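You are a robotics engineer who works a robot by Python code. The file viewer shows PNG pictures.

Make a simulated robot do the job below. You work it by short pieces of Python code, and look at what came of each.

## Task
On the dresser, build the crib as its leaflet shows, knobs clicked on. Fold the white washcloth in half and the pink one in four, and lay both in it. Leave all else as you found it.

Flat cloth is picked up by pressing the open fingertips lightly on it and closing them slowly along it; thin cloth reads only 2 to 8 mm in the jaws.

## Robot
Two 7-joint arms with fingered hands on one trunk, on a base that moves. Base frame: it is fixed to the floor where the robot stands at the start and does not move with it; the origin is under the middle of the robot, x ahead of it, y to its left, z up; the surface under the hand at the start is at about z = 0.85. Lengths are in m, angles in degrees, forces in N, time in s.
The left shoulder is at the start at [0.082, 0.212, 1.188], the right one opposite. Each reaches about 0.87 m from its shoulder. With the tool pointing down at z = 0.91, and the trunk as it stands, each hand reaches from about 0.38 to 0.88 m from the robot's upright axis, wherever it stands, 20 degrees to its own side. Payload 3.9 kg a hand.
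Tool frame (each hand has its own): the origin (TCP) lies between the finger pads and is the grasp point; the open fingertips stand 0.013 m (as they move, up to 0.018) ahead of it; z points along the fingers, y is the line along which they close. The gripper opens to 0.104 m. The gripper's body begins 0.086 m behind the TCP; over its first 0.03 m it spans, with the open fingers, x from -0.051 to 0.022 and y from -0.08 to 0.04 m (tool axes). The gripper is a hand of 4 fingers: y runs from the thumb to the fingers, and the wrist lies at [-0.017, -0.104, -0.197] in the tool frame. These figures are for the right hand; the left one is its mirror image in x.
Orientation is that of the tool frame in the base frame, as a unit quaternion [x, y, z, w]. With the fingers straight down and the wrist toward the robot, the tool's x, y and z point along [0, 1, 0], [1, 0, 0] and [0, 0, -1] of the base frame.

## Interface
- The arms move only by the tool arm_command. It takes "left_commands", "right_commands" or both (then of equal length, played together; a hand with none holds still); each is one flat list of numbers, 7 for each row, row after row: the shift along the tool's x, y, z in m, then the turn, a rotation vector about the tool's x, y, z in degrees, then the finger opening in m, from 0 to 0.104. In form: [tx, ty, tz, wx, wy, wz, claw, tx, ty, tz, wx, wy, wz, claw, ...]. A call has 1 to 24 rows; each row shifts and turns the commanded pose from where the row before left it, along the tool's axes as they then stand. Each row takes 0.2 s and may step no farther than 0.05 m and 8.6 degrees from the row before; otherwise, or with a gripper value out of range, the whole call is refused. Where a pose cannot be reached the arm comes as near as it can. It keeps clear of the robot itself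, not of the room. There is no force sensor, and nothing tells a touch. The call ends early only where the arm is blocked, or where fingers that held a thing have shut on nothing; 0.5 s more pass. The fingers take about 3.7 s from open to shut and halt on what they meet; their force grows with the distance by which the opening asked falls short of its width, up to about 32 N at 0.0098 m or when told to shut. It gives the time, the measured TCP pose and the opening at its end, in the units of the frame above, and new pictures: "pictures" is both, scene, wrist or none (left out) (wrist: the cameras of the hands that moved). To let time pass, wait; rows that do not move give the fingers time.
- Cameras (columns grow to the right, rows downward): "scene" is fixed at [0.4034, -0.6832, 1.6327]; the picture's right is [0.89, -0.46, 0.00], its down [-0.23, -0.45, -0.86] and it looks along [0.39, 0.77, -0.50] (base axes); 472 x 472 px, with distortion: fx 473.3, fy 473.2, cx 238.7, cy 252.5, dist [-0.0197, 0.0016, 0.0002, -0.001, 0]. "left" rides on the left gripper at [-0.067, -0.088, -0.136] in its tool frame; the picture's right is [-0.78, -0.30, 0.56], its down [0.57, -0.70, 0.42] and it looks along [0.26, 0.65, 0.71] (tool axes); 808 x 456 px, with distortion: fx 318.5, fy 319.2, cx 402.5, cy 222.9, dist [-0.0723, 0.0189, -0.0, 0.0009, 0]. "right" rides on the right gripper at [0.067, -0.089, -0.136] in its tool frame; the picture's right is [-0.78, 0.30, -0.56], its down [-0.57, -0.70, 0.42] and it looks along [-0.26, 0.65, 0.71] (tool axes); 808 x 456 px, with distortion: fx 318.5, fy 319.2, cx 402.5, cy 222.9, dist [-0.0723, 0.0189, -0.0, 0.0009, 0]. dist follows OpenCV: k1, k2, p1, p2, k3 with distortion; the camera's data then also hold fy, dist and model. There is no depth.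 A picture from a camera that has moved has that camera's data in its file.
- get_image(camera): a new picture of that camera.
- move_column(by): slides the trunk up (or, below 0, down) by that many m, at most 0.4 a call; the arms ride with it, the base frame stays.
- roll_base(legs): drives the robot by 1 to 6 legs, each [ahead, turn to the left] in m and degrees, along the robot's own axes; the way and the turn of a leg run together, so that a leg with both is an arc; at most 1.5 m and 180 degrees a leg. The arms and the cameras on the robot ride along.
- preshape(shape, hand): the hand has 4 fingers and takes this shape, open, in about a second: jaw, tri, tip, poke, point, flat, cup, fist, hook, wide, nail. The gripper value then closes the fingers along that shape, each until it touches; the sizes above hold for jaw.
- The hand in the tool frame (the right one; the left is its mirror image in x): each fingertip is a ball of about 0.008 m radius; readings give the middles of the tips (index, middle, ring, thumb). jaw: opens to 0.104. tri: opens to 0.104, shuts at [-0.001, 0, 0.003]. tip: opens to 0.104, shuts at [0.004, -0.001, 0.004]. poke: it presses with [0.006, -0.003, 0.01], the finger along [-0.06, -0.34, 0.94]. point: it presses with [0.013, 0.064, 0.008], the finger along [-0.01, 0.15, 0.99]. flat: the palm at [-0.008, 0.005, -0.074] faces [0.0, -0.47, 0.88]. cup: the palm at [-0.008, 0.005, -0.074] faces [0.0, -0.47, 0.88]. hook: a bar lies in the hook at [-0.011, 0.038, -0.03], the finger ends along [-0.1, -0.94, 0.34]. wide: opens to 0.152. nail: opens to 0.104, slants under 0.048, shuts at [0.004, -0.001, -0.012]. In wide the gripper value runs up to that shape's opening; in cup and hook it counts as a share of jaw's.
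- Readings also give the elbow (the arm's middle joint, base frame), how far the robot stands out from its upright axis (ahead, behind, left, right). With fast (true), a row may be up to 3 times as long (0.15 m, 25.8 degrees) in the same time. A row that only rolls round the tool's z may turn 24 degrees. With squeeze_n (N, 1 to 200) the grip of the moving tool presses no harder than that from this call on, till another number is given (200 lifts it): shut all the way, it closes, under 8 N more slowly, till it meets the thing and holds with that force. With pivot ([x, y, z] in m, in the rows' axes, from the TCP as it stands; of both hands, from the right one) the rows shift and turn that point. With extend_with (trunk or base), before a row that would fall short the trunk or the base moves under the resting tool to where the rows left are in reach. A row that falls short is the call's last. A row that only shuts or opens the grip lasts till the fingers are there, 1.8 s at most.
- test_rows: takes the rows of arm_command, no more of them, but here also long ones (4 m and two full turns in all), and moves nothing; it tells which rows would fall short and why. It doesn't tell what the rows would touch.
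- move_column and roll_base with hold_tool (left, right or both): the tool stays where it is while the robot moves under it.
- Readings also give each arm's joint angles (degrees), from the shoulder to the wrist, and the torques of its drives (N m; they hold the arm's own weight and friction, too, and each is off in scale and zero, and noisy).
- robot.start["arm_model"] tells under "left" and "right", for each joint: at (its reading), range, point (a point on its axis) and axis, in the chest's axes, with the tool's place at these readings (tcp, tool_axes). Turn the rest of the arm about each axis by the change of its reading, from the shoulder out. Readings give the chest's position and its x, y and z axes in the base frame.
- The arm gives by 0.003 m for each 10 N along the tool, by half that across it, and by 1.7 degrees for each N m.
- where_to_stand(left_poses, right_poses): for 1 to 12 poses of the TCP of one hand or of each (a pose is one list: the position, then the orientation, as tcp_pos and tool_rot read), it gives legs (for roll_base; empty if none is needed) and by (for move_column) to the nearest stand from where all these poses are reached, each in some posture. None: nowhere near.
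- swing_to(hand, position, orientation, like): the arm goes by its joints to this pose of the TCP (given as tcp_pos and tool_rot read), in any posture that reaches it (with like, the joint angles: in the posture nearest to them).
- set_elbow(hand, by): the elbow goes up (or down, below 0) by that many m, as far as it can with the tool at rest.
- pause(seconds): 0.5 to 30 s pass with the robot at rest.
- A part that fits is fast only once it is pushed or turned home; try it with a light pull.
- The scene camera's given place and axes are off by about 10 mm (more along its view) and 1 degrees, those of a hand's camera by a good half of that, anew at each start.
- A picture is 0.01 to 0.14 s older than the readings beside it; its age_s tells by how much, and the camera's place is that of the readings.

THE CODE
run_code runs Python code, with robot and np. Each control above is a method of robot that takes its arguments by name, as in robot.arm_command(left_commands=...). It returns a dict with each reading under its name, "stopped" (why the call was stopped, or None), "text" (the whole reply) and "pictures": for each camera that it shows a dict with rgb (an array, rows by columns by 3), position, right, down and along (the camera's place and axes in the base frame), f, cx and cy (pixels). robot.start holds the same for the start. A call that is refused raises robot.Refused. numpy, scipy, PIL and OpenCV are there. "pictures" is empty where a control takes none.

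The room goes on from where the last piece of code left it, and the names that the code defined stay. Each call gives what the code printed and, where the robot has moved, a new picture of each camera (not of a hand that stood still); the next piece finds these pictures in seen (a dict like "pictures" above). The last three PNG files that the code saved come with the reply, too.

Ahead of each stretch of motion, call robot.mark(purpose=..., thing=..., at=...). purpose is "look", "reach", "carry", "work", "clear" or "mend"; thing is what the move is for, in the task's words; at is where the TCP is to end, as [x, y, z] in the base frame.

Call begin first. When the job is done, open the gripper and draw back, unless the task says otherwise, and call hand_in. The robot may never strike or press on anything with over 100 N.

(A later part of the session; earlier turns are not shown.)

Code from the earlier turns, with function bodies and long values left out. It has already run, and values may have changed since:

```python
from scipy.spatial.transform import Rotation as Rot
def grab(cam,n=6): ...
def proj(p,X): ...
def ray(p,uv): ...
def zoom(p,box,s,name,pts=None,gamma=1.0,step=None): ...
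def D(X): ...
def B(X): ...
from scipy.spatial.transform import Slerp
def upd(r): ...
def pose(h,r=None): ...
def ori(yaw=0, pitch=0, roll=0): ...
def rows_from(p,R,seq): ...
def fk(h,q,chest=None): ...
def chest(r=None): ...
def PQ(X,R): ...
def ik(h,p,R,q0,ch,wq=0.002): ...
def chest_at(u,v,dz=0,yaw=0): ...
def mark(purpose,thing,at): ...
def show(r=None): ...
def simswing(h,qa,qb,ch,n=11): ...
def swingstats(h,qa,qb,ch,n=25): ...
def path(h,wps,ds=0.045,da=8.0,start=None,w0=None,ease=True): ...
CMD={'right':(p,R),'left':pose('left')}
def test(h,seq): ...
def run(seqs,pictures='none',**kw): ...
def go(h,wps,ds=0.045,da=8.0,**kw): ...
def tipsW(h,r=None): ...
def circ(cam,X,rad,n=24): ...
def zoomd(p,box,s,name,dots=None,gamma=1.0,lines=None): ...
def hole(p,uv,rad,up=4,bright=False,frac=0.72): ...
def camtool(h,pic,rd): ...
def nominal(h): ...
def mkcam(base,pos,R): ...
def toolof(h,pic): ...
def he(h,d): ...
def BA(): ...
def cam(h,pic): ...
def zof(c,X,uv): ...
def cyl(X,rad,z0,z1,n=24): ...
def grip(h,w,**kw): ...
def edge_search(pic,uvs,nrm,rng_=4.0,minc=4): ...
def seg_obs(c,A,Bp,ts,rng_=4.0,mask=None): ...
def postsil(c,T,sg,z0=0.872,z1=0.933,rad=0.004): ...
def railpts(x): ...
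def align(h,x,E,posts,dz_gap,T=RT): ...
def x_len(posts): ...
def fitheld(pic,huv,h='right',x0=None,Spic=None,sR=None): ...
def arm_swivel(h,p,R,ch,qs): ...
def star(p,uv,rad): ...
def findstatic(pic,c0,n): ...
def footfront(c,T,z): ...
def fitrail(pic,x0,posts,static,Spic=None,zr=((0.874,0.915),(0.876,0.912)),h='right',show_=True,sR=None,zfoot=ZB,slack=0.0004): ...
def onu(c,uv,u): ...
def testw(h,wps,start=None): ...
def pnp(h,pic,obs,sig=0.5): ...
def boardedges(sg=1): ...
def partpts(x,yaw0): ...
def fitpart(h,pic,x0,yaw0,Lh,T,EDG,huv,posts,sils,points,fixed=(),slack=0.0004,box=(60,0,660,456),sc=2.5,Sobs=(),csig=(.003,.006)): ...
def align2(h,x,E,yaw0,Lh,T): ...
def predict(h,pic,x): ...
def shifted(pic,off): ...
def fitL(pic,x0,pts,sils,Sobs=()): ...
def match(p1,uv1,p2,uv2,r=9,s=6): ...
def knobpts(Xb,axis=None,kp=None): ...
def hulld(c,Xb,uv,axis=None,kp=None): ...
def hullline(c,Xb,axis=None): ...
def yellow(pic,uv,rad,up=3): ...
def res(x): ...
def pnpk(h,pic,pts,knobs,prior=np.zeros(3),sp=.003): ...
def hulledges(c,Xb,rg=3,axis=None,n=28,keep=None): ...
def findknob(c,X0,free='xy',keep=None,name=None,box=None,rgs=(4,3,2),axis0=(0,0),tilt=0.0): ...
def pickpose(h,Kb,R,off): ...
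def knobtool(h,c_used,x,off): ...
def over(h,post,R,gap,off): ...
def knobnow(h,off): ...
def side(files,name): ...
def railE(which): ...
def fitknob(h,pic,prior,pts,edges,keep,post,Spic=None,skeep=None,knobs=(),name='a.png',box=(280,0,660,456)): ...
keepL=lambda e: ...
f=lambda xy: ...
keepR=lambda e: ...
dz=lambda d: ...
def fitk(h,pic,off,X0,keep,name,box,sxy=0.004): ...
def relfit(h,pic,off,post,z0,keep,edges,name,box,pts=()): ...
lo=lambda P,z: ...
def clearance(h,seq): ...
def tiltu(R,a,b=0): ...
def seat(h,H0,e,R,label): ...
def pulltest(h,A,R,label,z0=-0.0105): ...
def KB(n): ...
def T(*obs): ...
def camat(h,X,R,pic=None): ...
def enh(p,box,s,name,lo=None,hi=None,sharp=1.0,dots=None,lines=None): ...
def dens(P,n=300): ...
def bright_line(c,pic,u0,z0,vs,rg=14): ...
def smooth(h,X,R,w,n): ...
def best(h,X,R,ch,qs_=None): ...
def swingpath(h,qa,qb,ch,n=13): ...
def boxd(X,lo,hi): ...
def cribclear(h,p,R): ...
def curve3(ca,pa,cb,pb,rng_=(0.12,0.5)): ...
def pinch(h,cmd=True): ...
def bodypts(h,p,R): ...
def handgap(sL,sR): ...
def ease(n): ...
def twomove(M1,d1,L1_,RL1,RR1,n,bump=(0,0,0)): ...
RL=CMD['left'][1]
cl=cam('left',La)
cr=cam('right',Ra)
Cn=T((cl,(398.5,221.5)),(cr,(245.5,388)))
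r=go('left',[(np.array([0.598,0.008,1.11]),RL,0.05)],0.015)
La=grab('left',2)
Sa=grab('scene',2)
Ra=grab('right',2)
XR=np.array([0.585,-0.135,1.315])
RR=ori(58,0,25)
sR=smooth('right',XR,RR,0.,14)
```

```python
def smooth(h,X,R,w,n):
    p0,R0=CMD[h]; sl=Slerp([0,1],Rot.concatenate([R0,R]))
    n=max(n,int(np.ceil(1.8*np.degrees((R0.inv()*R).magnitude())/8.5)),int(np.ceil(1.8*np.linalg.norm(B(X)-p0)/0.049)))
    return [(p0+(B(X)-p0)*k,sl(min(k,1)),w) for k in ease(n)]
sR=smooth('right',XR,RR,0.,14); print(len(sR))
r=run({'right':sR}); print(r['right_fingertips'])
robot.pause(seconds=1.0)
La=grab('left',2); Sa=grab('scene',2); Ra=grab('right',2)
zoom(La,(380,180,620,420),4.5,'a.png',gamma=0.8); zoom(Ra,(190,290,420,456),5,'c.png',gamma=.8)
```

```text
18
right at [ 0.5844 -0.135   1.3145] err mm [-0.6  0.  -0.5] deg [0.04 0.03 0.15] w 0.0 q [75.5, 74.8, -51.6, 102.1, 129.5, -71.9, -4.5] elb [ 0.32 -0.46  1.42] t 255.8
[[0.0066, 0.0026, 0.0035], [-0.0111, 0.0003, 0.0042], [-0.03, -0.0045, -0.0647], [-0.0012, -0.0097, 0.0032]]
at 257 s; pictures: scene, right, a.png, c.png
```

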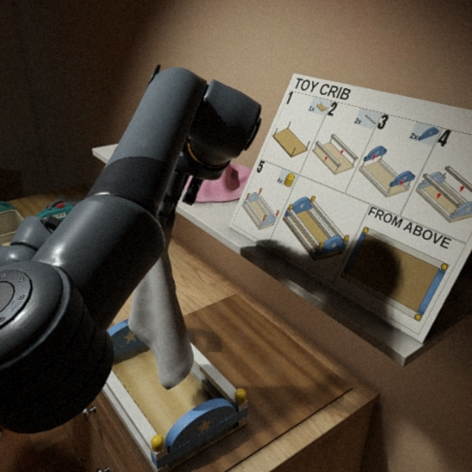

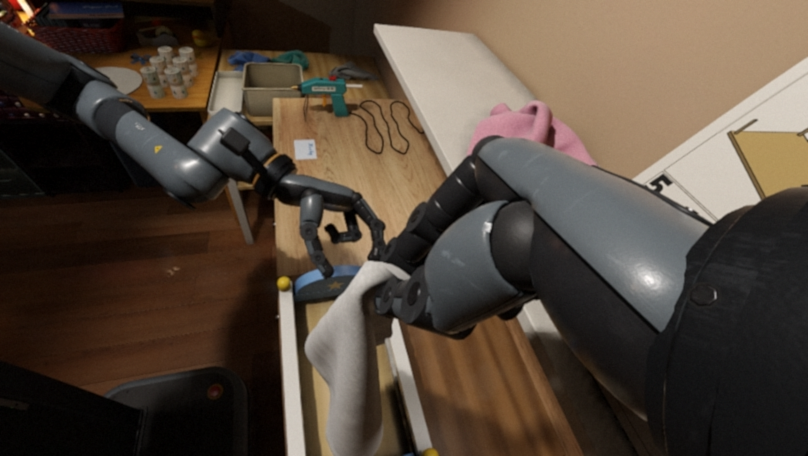

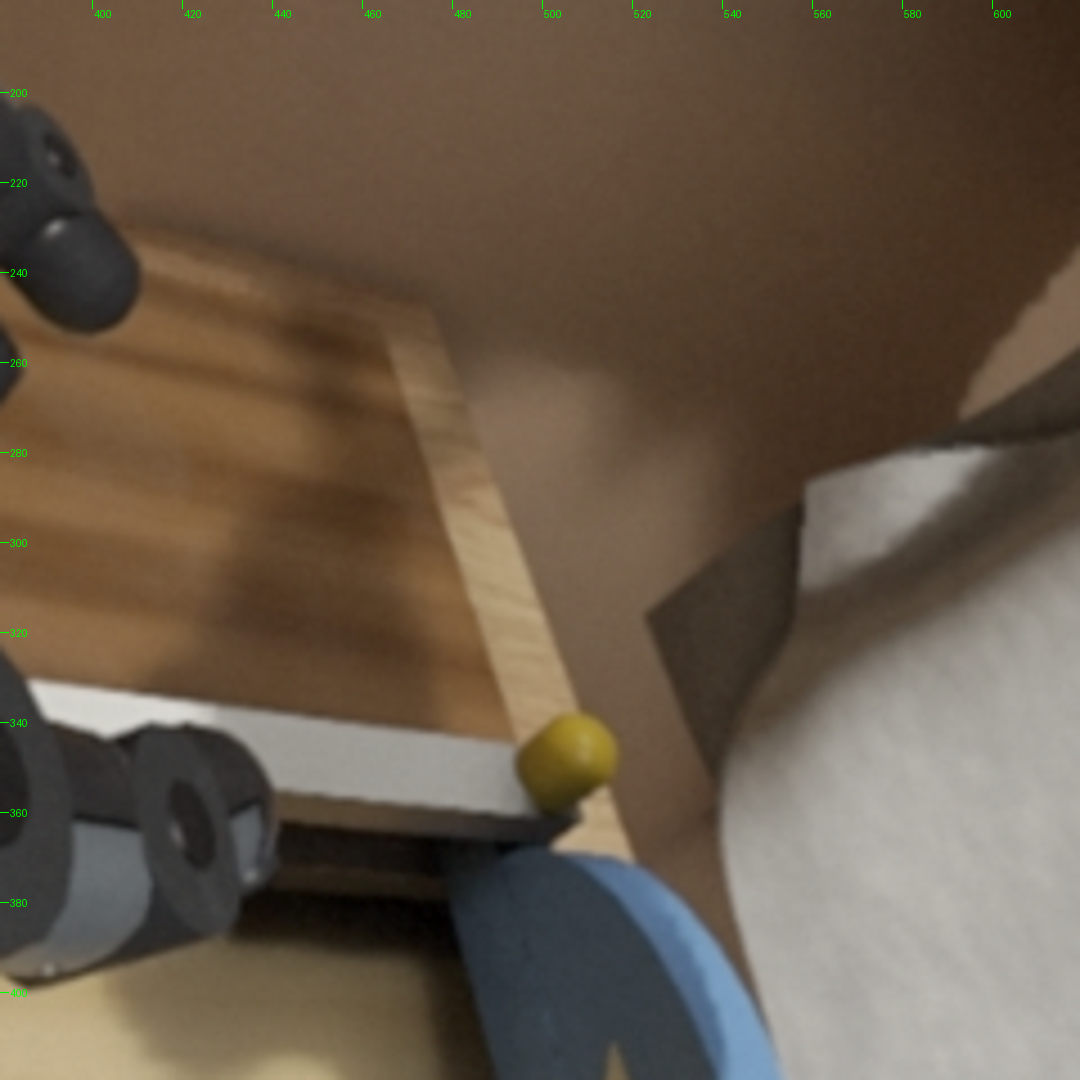

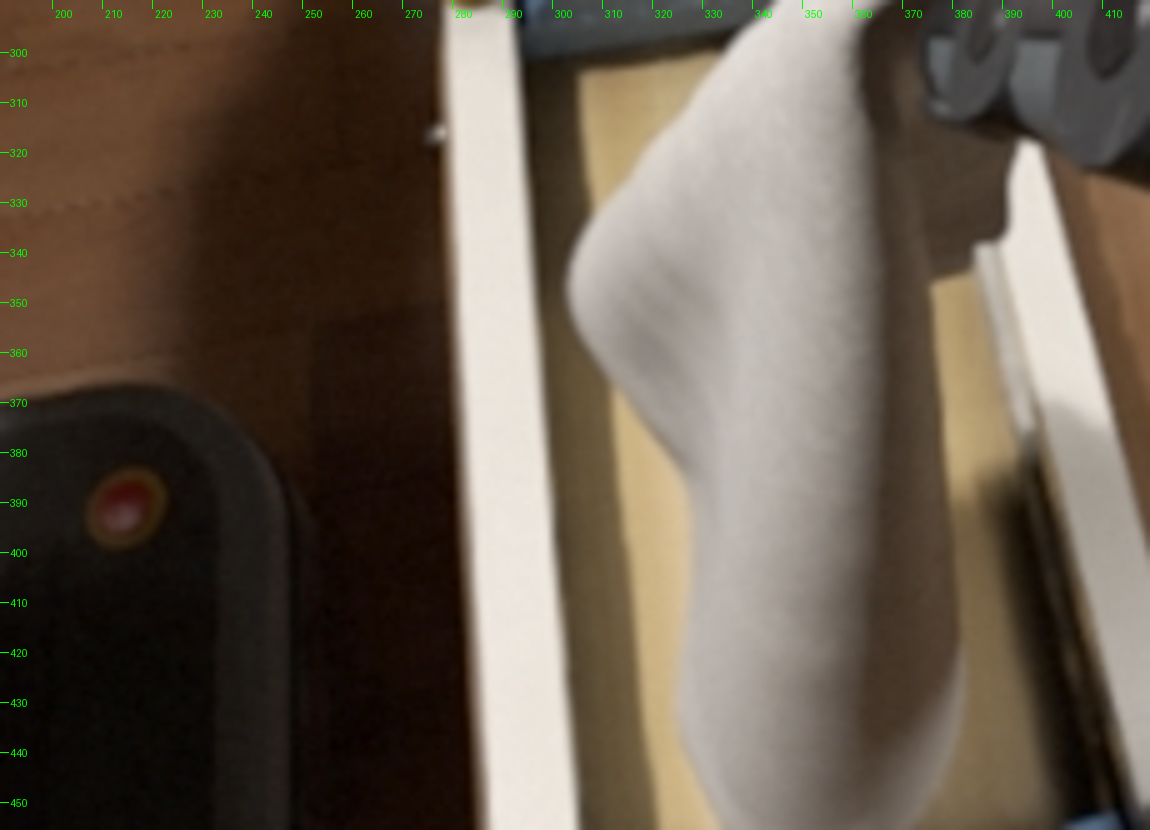

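```python
La=grab('left',6); Sa=grab('scene',4); Ra=grab('right',4)
zoom(La,(400,20,808,456),2.4,'a.png',gamma=0.55); zoom(Sa,(100,190,230,410),5,'b.png',gamma=.7); zoom(La,(500,230,680,400),6,'c.png',gamma=0.55)
```

```text
at 260 s; pictures: a.png, b.png, c.png
```

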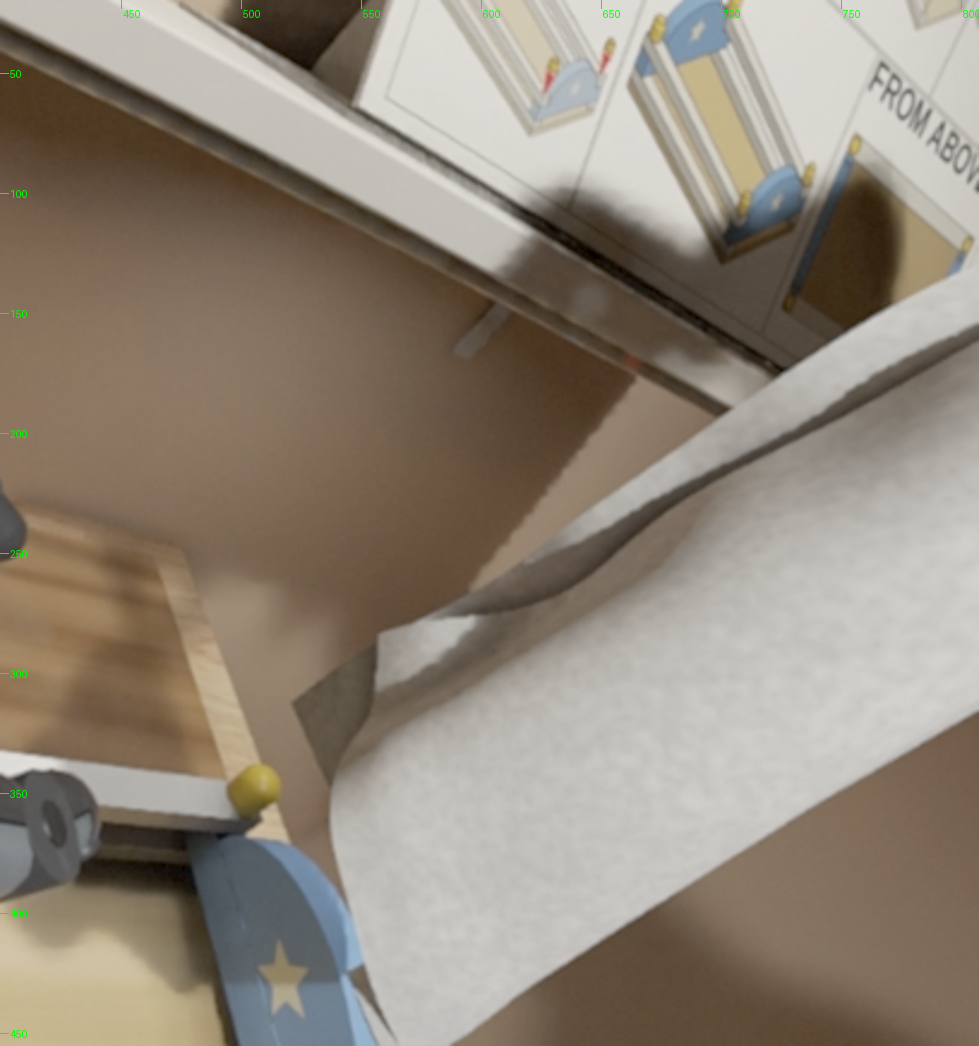

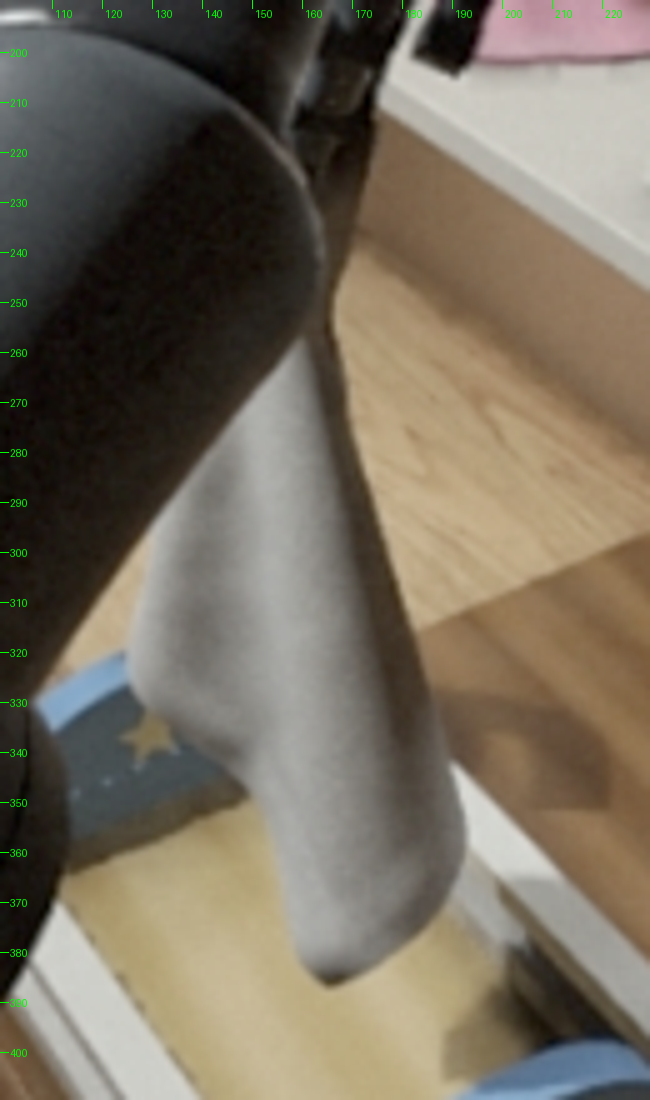

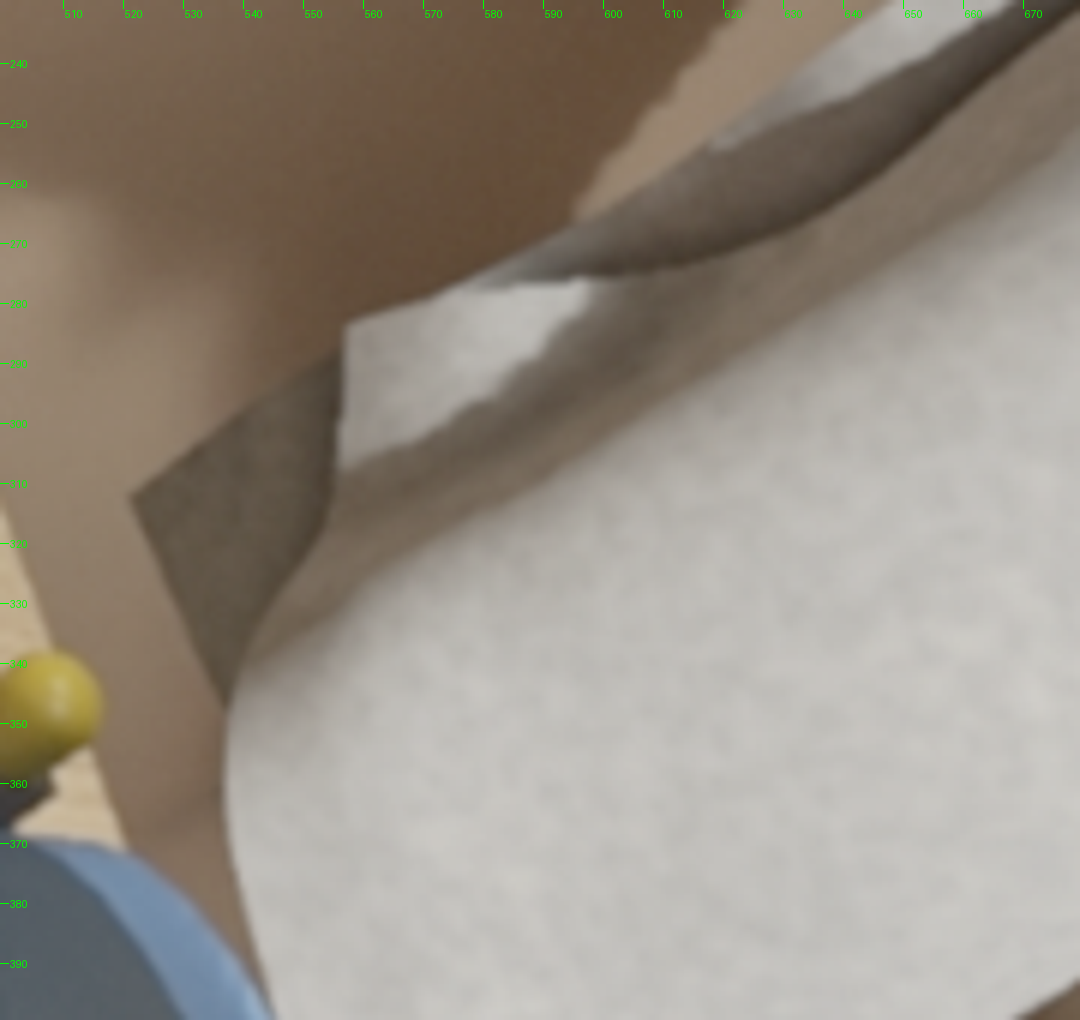

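```python
cl=cam('left',La); cr=cam('right',Ra); cs=cam('scene',Sa); PR=pinch('right',False); print(PR,D(cl['position']))
def onsphere(c,uv,C,rad):
    d_=ray(c,np.array(uv,float)); o=c['position']-B(C); b=o@d_; disc=b*b-(o@o-rad*rad)
    return [D(c['position']+d_*t) for t in ((-b-np.sqrt(disc),-b+np.sqrt(disc)) if disc>0 else (-b,))]
lines=[]
for uv in ((557,283),(521,312)):
    d_=ray(cl,np.array(uv,float)); Xs=cl['position']+np.outer(np.linspace(0.2,0.45,11),d_); lines.append(proj(cr,Xs))
    for X in Xs: print(uv,D(X).round(3),np.linalg.norm(D(X)-PR).round(3),proj(cr,X)[0].round(0),proj(cs,X)[0].round(0))
zoomd(Ra,(290,250,440,400),7,'a.png',lines=lines,dots=np.concatenate(lines),gamma=.5)
```

```text
[ 0.5812474  -0.13892341  1.31090451] [0.50072466 0.07284154 1.23130203]
(557, 283) [ 0.599 -0.077  1.143] 0.18 [372. 310.] [160. 286.]
(557, 283) [ 0.612 -0.096  1.132] 0.187 [385. 328.] [171. 293.]
(557, 283) [ 0.624 -0.114  1.121] 0.196 [399. 346.] [183. 301.]
(557, 283) [ 0.636 -0.133  1.11 ] 0.209 [412. 364.] [194. 308.]
(557, 283) [ 0.649 -0.152  1.099] 0.223 [426. 381.] [206. 316.]
(557, 283) [ 0.661 -0.171  1.088] 0.239 [439. 398.] [217. 323.]
(557, 283) [ 0.673 -0.189  1.077] 0.257 [451. 415.] [229. 330.]
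(557, 283) [ 0.686 -0.208  1.066] 0.275 [464. 431.] [240. 338.]
(557, 283) [ 0.698 -0.227  1.055] 0.295 [476. 447.] [252. 345.]
(557, 283) [ 0.711 -0.246  1.044] 0.316 [489. 463.] [263. 353.]
(557, 283) [ 0.723 -0.264  1.033] 0.337 [501. 478.] [275. 360.]
(521, 312) [ 0.593 -0.066  1.12 ] 0.204 [362. 310.] [155. 294.]
(521, 312) [ 0.605 -0.083  1.107] 0.213 [374. 327.] [165. 303.]
(521, 312) [ 0.616 -0.1    1.093] 0.224 [386. 343.] [176. 311.]
(521, 312) [ 0.628 -0.117  1.079] 0.238 [397. 359.] [186. 319.]
(521, 312) [ 0.639 -0.135  1.065] 0.253 [408. 375.] [197. 327.]
(521, 312) [ 0.651 -0.152  1.051] 0.269 [418. 390.] [207. 335.]
(521, 312) [ 0.662 -0.169  1.037] 0.287 [429. 405.] [218. 343.]
(521, 312) [ 0.674 -0.187  1.023] 0.306 [439. 419.] [228. 351.]
(521, 312) [ 0.686 -0.204  1.009] 0.326 [448. 433.] [239. 360.]
(521, 312) [ 0.697 -0.221  0.996] 0.346 [458. 446.] [249. 368.]
(521, 312) [ 0.709 -0.239  0.982] 0.367 [467. 459.] [259. 376.]
at 260 s; pictures: a.png
```

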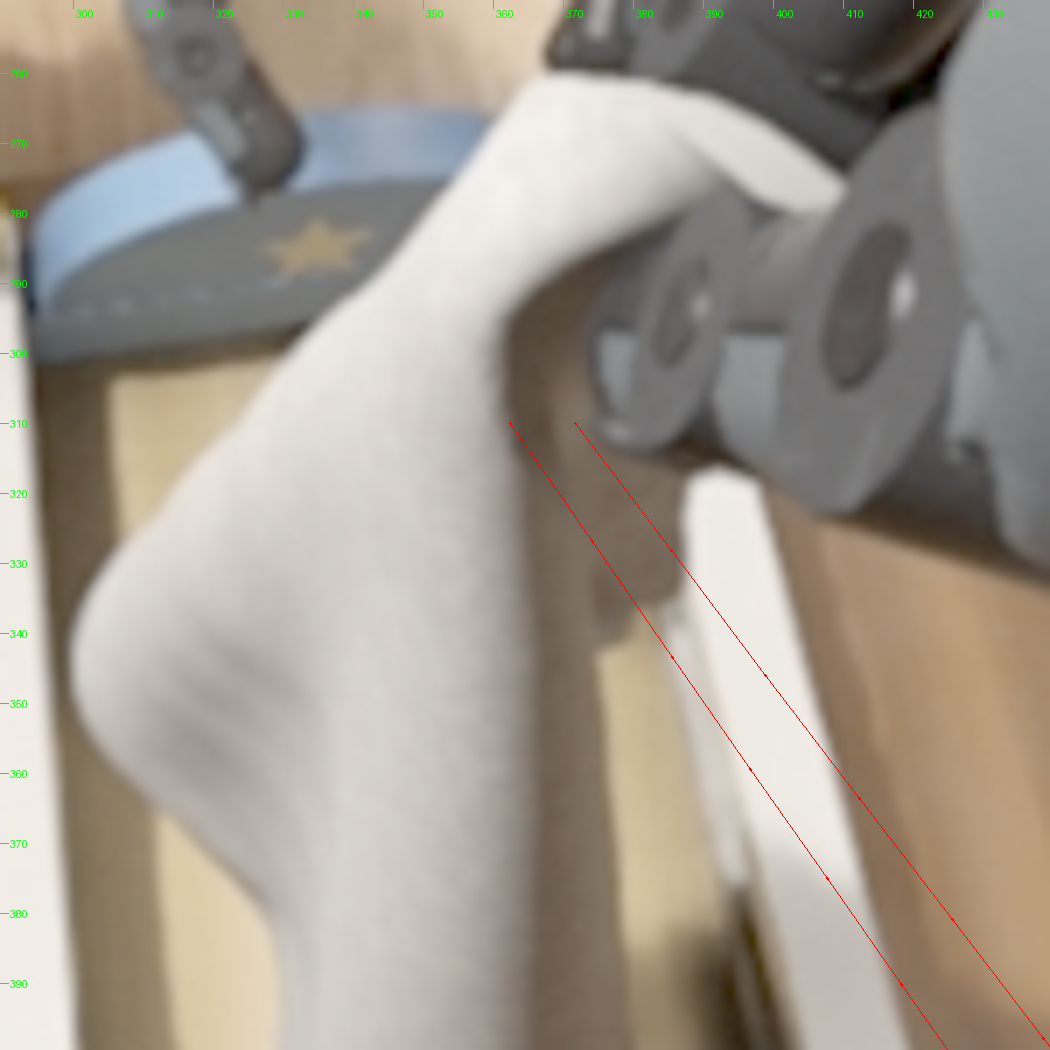

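```python
XR=np.array([0.60,-0.14,1.315]); RR=ori(40,0,-28)
sR=smooth('right',XR,RR,0.,12); print(len(sR),test('right',sR),clearance('right',sR),handgap([(CMD['left'][0],CMD['left'][1])]*len(sR),sR))
r=run({'right':sR}); print(r['right_fingertips'])
robot.pause(seconds=1.0)
La=grab('left',2); Sa=grab('scene',2); Ra=grab('right',2)
zoom(La,(380,20,808,456),2.4,'a.png',gamma=0.6); zoom(Ra,(190,230,500,456),3.8,'c.png',gamma=.7)
```

```text
12 every row is in reach 0.097 0.194
right at [ 0.5994 -0.1394  1.3147] err mm [-0.6  0.6 -0.3] deg [-0.05  0.08  0.07] w 0.0 q [85.8, 78.5, -66.1, 134.3, 64.6, -73.2, 32.2] elb [ 0.31 -0.46  1.45] t 262.8
[[0.0066, 0.0026, 0.0035], [-0.0111, 0.0003, 0.0042], [-0.03, -0.0045, -0.0647], [-0.0012, -0.0097, 0.0032]]
at 264 s; pictures: scene, right, a.png, c.png
```

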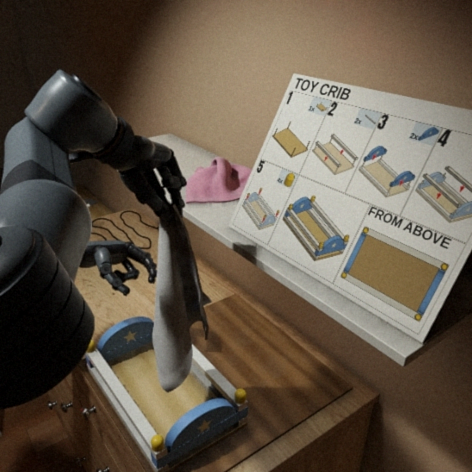

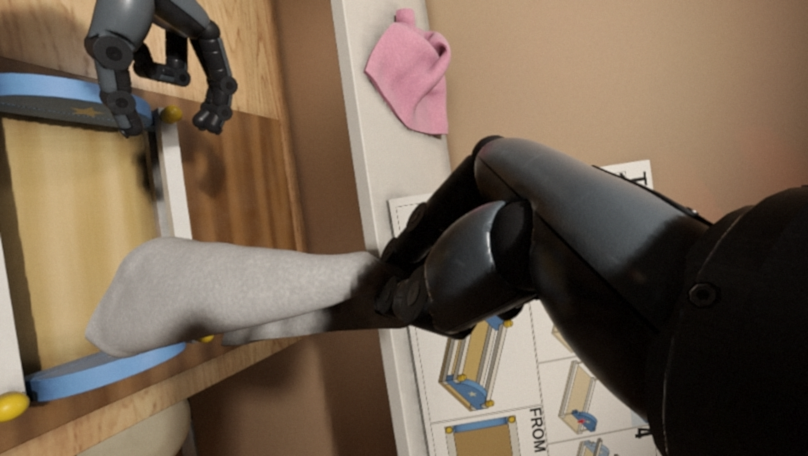

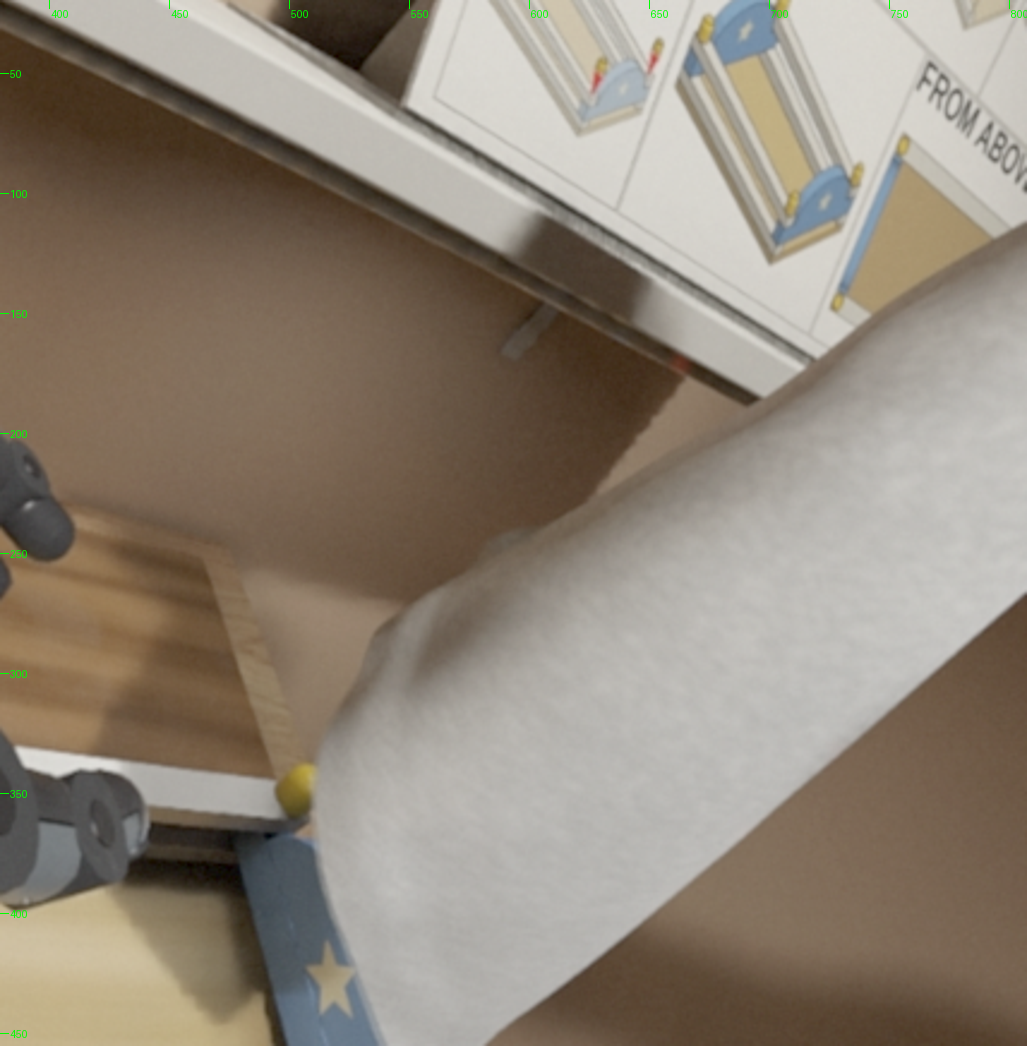

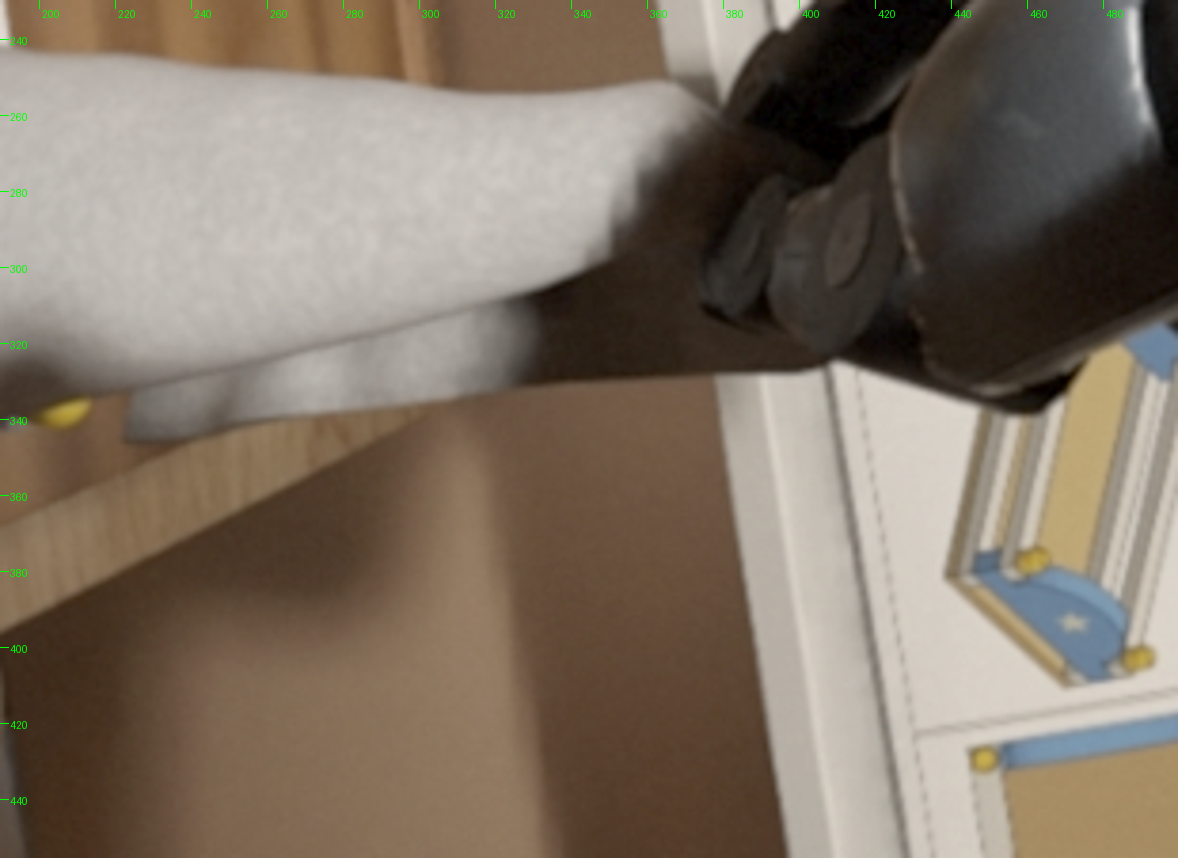

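```python
Sa=grab('scene',8); zoom(Sa,(140,190,230,400),5.5,'b.png',gamma=.6); Ra=grab('right',4);La=grab('left',4); zoom(Ra,(60,200,330,400),4,'c.png',gamma=.7)
```

```text
at 269 s; pictures: b.png, c.png
```

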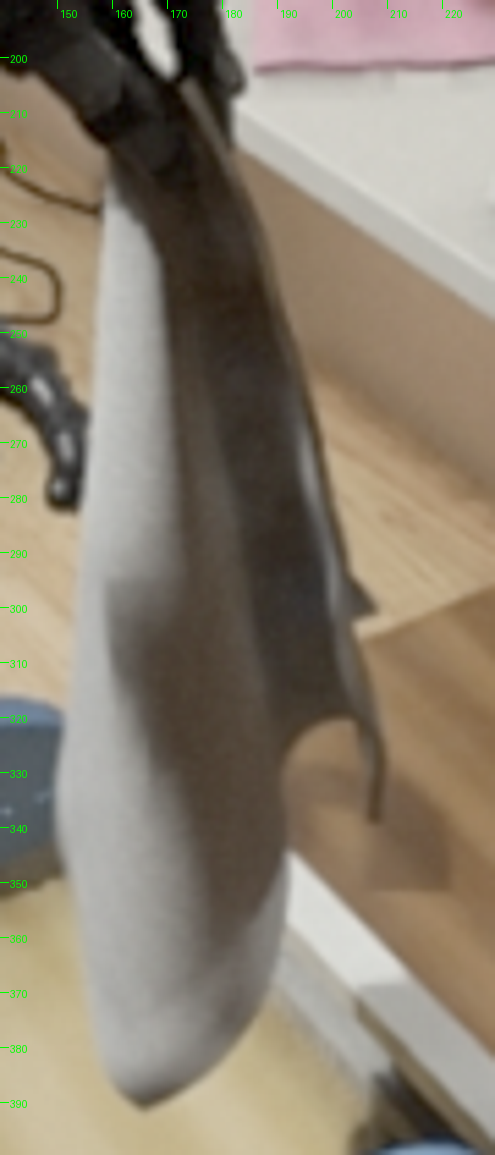

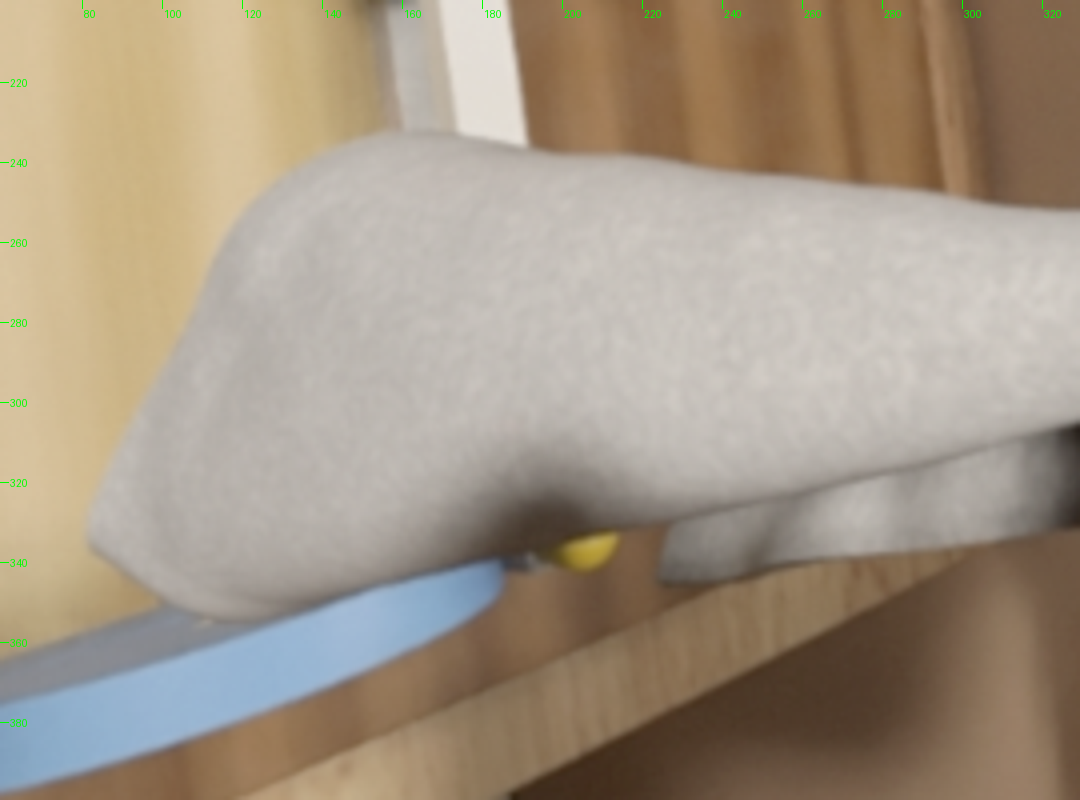

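```python
cl=cam('left',La); cr=cam('right',Ra); cs=cam('scene',Sa); PR=pinch('right',False); print(PR)
BRc=T((cs,(207.5,339)),(cr,(224.5,345))); print(np.linalg.norm(BRc-PR))
BLc=T((cs,(165.5,391)),(cr,(81,334))); print(np.linalg.norm(BLc-PR))
d_=ray(cs,np.array([208,300.5]))
for t in np.arange(0.80,0.96,0.02):
    X=cs['position']+d_*t; print(D(X).round(3),np.linalg.norm(D(X)-PR).round(3),proj(cl,X)[0].round(0),proj(cr,X)[0].round(0))
for yaw in (105,120,135):
  for XR in ([0.60,-0.14,1.315],[0.58,-0.12,1.315]):
    sR=smooth('right',np.array(XR),ori(yaw,0,-28),0.,12); print(yaw,len(sR),test('right',sR),clearance('right',sR),handgap([(CMD['left'][0],CMD['left'][1])]*len(sR),sR))
```

```text
[ 0.59722938 -0.14454933  1.31208645]
[ 0.6182 -0.2036  1.0944] [[-0.2, 0.1], [0.4, -0.1]]
0.22654188496889224
[ 0.542  -0.1716  0.9881] [[-1.3, 0.7], [3.7, -0.4]]
0.3297714741855224
[ 0.63  -0.192  1.164] 0.158 [665. 259.] [279. 334.]
[ 0.639 -0.178  1.153] 0.168 [635. 257.] [276. 315.]
[ 0.647 -0.164  1.141] 0.18 [605. 255.] [273. 298.]
[ 0.656 -0.151  1.129] 0.192 [577. 253.] [270. 282.]
[ 0.665 -0.137  1.117] 0.206 [551. 251.] [268. 267.]
[ 0.673 -0.124  1.105] 0.221 [526. 250.] [266. 254.]
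[ 0.682 -0.11   1.094] 0.237 [502. 248.] [264. 241.]
[ 0.691 -0.096  1.082] 0.253 [479. 247.] [262. 230.]
105 14 every row is in reach 0.111 0.18
105 14 every row is in reach 0.111 0.158
120 17 every row is in reach 0.111 0.18
120 17 every row is in reach 0.111 0.16
135 21 every row is in reach 0.111 0.18
135 21 every row is in reach 0.111 0.163
at 269 s; pictures: scene
```

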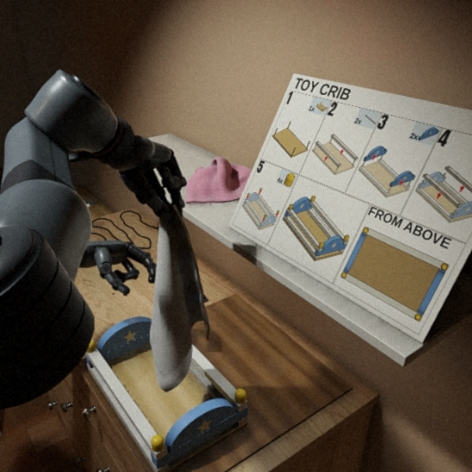

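```python
XR=np.array([0.595,-0.135,1.315]); RR=ori(130,0,-28)
sR=smooth('right',XR,RR,0.,12); print(len(sR))
r=run({'right':sR}); print(r['right_fingertips'])
robot.pause(seconds=1.0)
La=grab('left',2); Sa=grab('scene',2); Ra=grab('right',2)
zoom(La,(380,20,808,456),2.4,'a.png',gamma=0.6)
```

```text
20
right at [ 0.5946 -0.1345  1.3156] err mm [-0.4  0.5  0.6] deg [ 0.19  0.07 -0.06] w 0.0 q [76.1, 75.0, -49.7, 103.4, 136.3, -76.8, -90.4] elb [ 0.32 -0.46  1.42] t 272.8
[[0.0066, 0.0026, 0.0035], [-0.0111, 0.0003, 0.0042], [-0.03, -0.0045, -0.0647], [-0.0009, -0.009, 0.0028]]
at 274 s; pictures: scene, right, a.png
```

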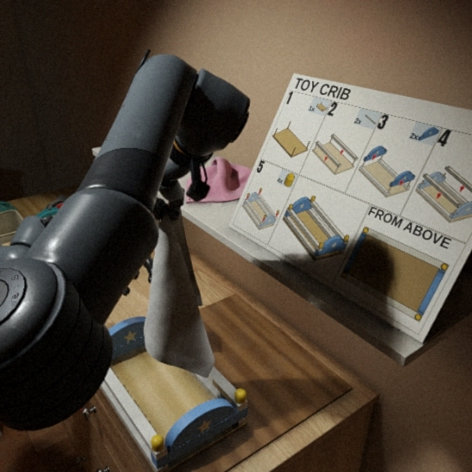

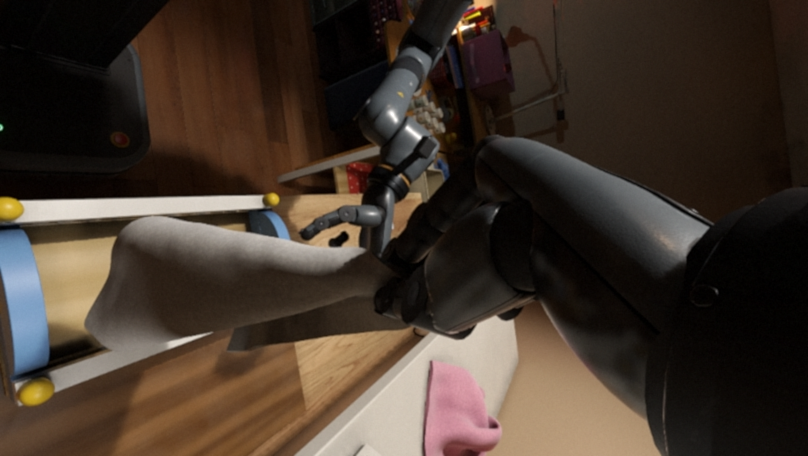

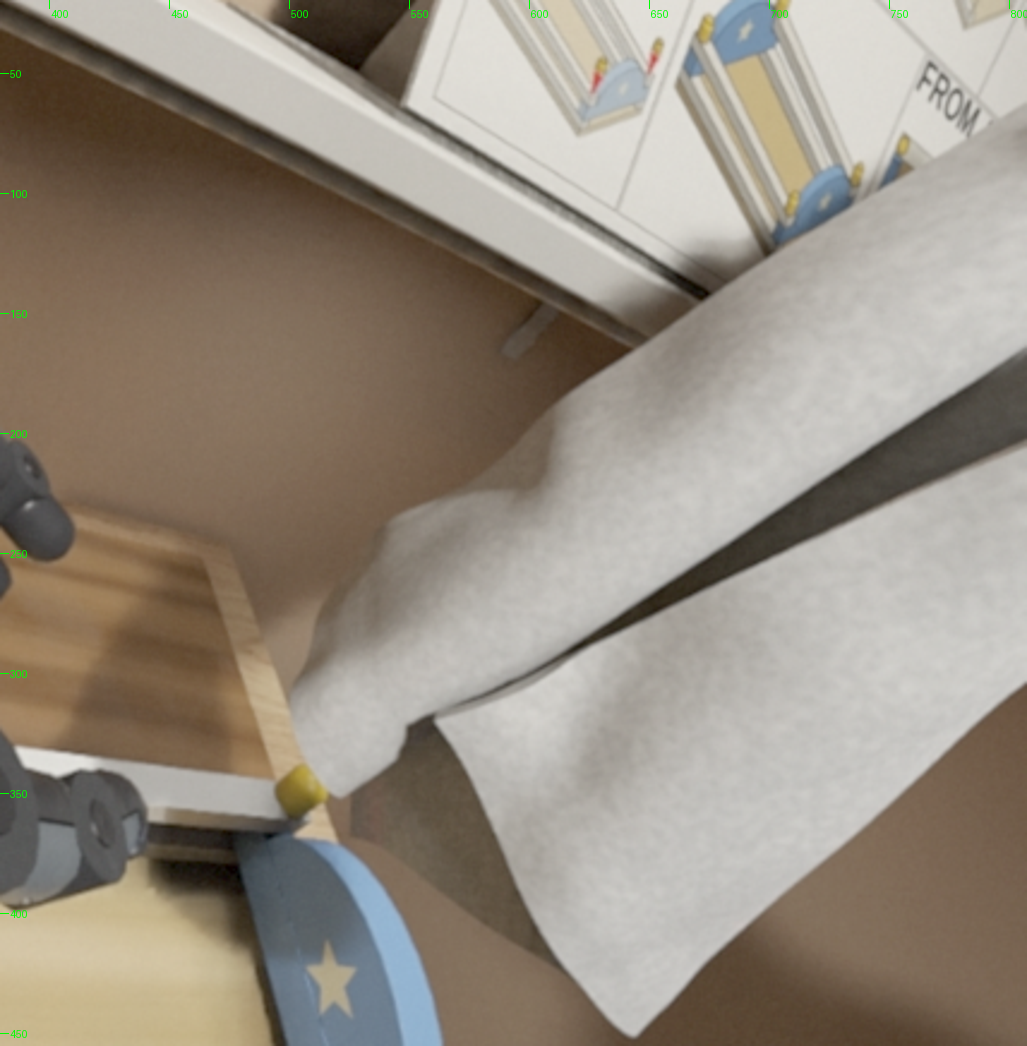

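```python
La=grab('left',3); Sa=grab('scene',4); Ra=grab('right',3)
cl=cam('left',La); cr=cam('right',Ra); cs=cam('scene',Sa); PR=pinch('right',False); print(PR)
lr=[];ls=[]
for uv in ((561,318),(643,451)):
    d_=ray(cl,np.array(uv,float)); Xs=cl['position']+np.outer(np.linspace(0.17,0.33,9),d_); lr.append(proj(cr,Xs)); ls.append(proj(cs,Xs))
    for X in Xs: print(uv,D(X).round(3),np.linalg.norm(D(X)-PR).round(3),proj(cr,X)[0].round(0),proj(cs,X)[0].round(0))
zoomd(Ra,(70,180,400,390),3.5,'a.png',lines=lr,dots=np.concatenate(lr),gamma=.5); zoomd(Sa,(120,200,240,400),5.5,'b.png',lines=ls,dots=np.concatenate(ls),gamma=.6); zoom(La,(480,200,720,456),4.2,'c.png')
```

```text
[ 0.59976637 -0.13667698  1.31296588]
(561, 318) [ 0.571 -0.057  1.147] 0.186 [294. 244.] [141. 284.]
(561, 318) [ 0.58  -0.072  1.138] 0.188 [277. 256.] [149. 291.]
(561, 318) [ 0.588 -0.088  1.128] 0.192 [259. 267.] [158. 298.]
(561, 318) [ 0.596 -0.103  1.118] 0.198 [241. 280.] [166. 305.]
(561, 318) [ 0.604 -0.118  1.108] 0.206 [221. 292.] [175. 311.]
(561, 318) [ 0.613 -0.134  1.098] 0.215 [201. 306.] [183. 318.]
(561, 318) [ 0.621 -0.149  1.088] 0.226 [181. 320.] [192. 325.]
(561, 318) [ 0.629 -0.164  1.078] 0.238 [159. 334.] [201. 332.]
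(561, 318) [ 0.638 -0.179  1.068] 0.251 [136. 349.] [209. 339.]
(643, 451) [ 0.518 -0.071  1.143] 0.2 [272. 194.] [117. 300.]
(643, 451) [ 0.52  -0.088  1.133] 0.203 [251. 198.] [123. 310.]
(643, 451) [ 0.522 -0.105  1.122] 0.208 [228. 202.] [129. 319.]
(643, 451) [ 0.524 -0.122  1.112] 0.215 [205. 207.] [135. 328.]
(643, 451) [ 0.526 -0.139  1.102] 0.224 [181. 212.] [141. 337.]
(643, 451) [ 0.528 -0.156  1.091] 0.234 [155. 217.] [147. 347.]
(643, 451) [ 0.53  -0.173  1.081] 0.245 [128. 223.] [154. 357.]
(643, 451) [ 0.532 -0.19   1.07 ] 0.258 [ 99. 228.] [160. 366.]
(643, 451) [ 0.534 -0.207  1.06 ] 0.271 [ 68. 235.] [167. 376.]
at 274 s; pictures: a.png, b.png, c.png
```

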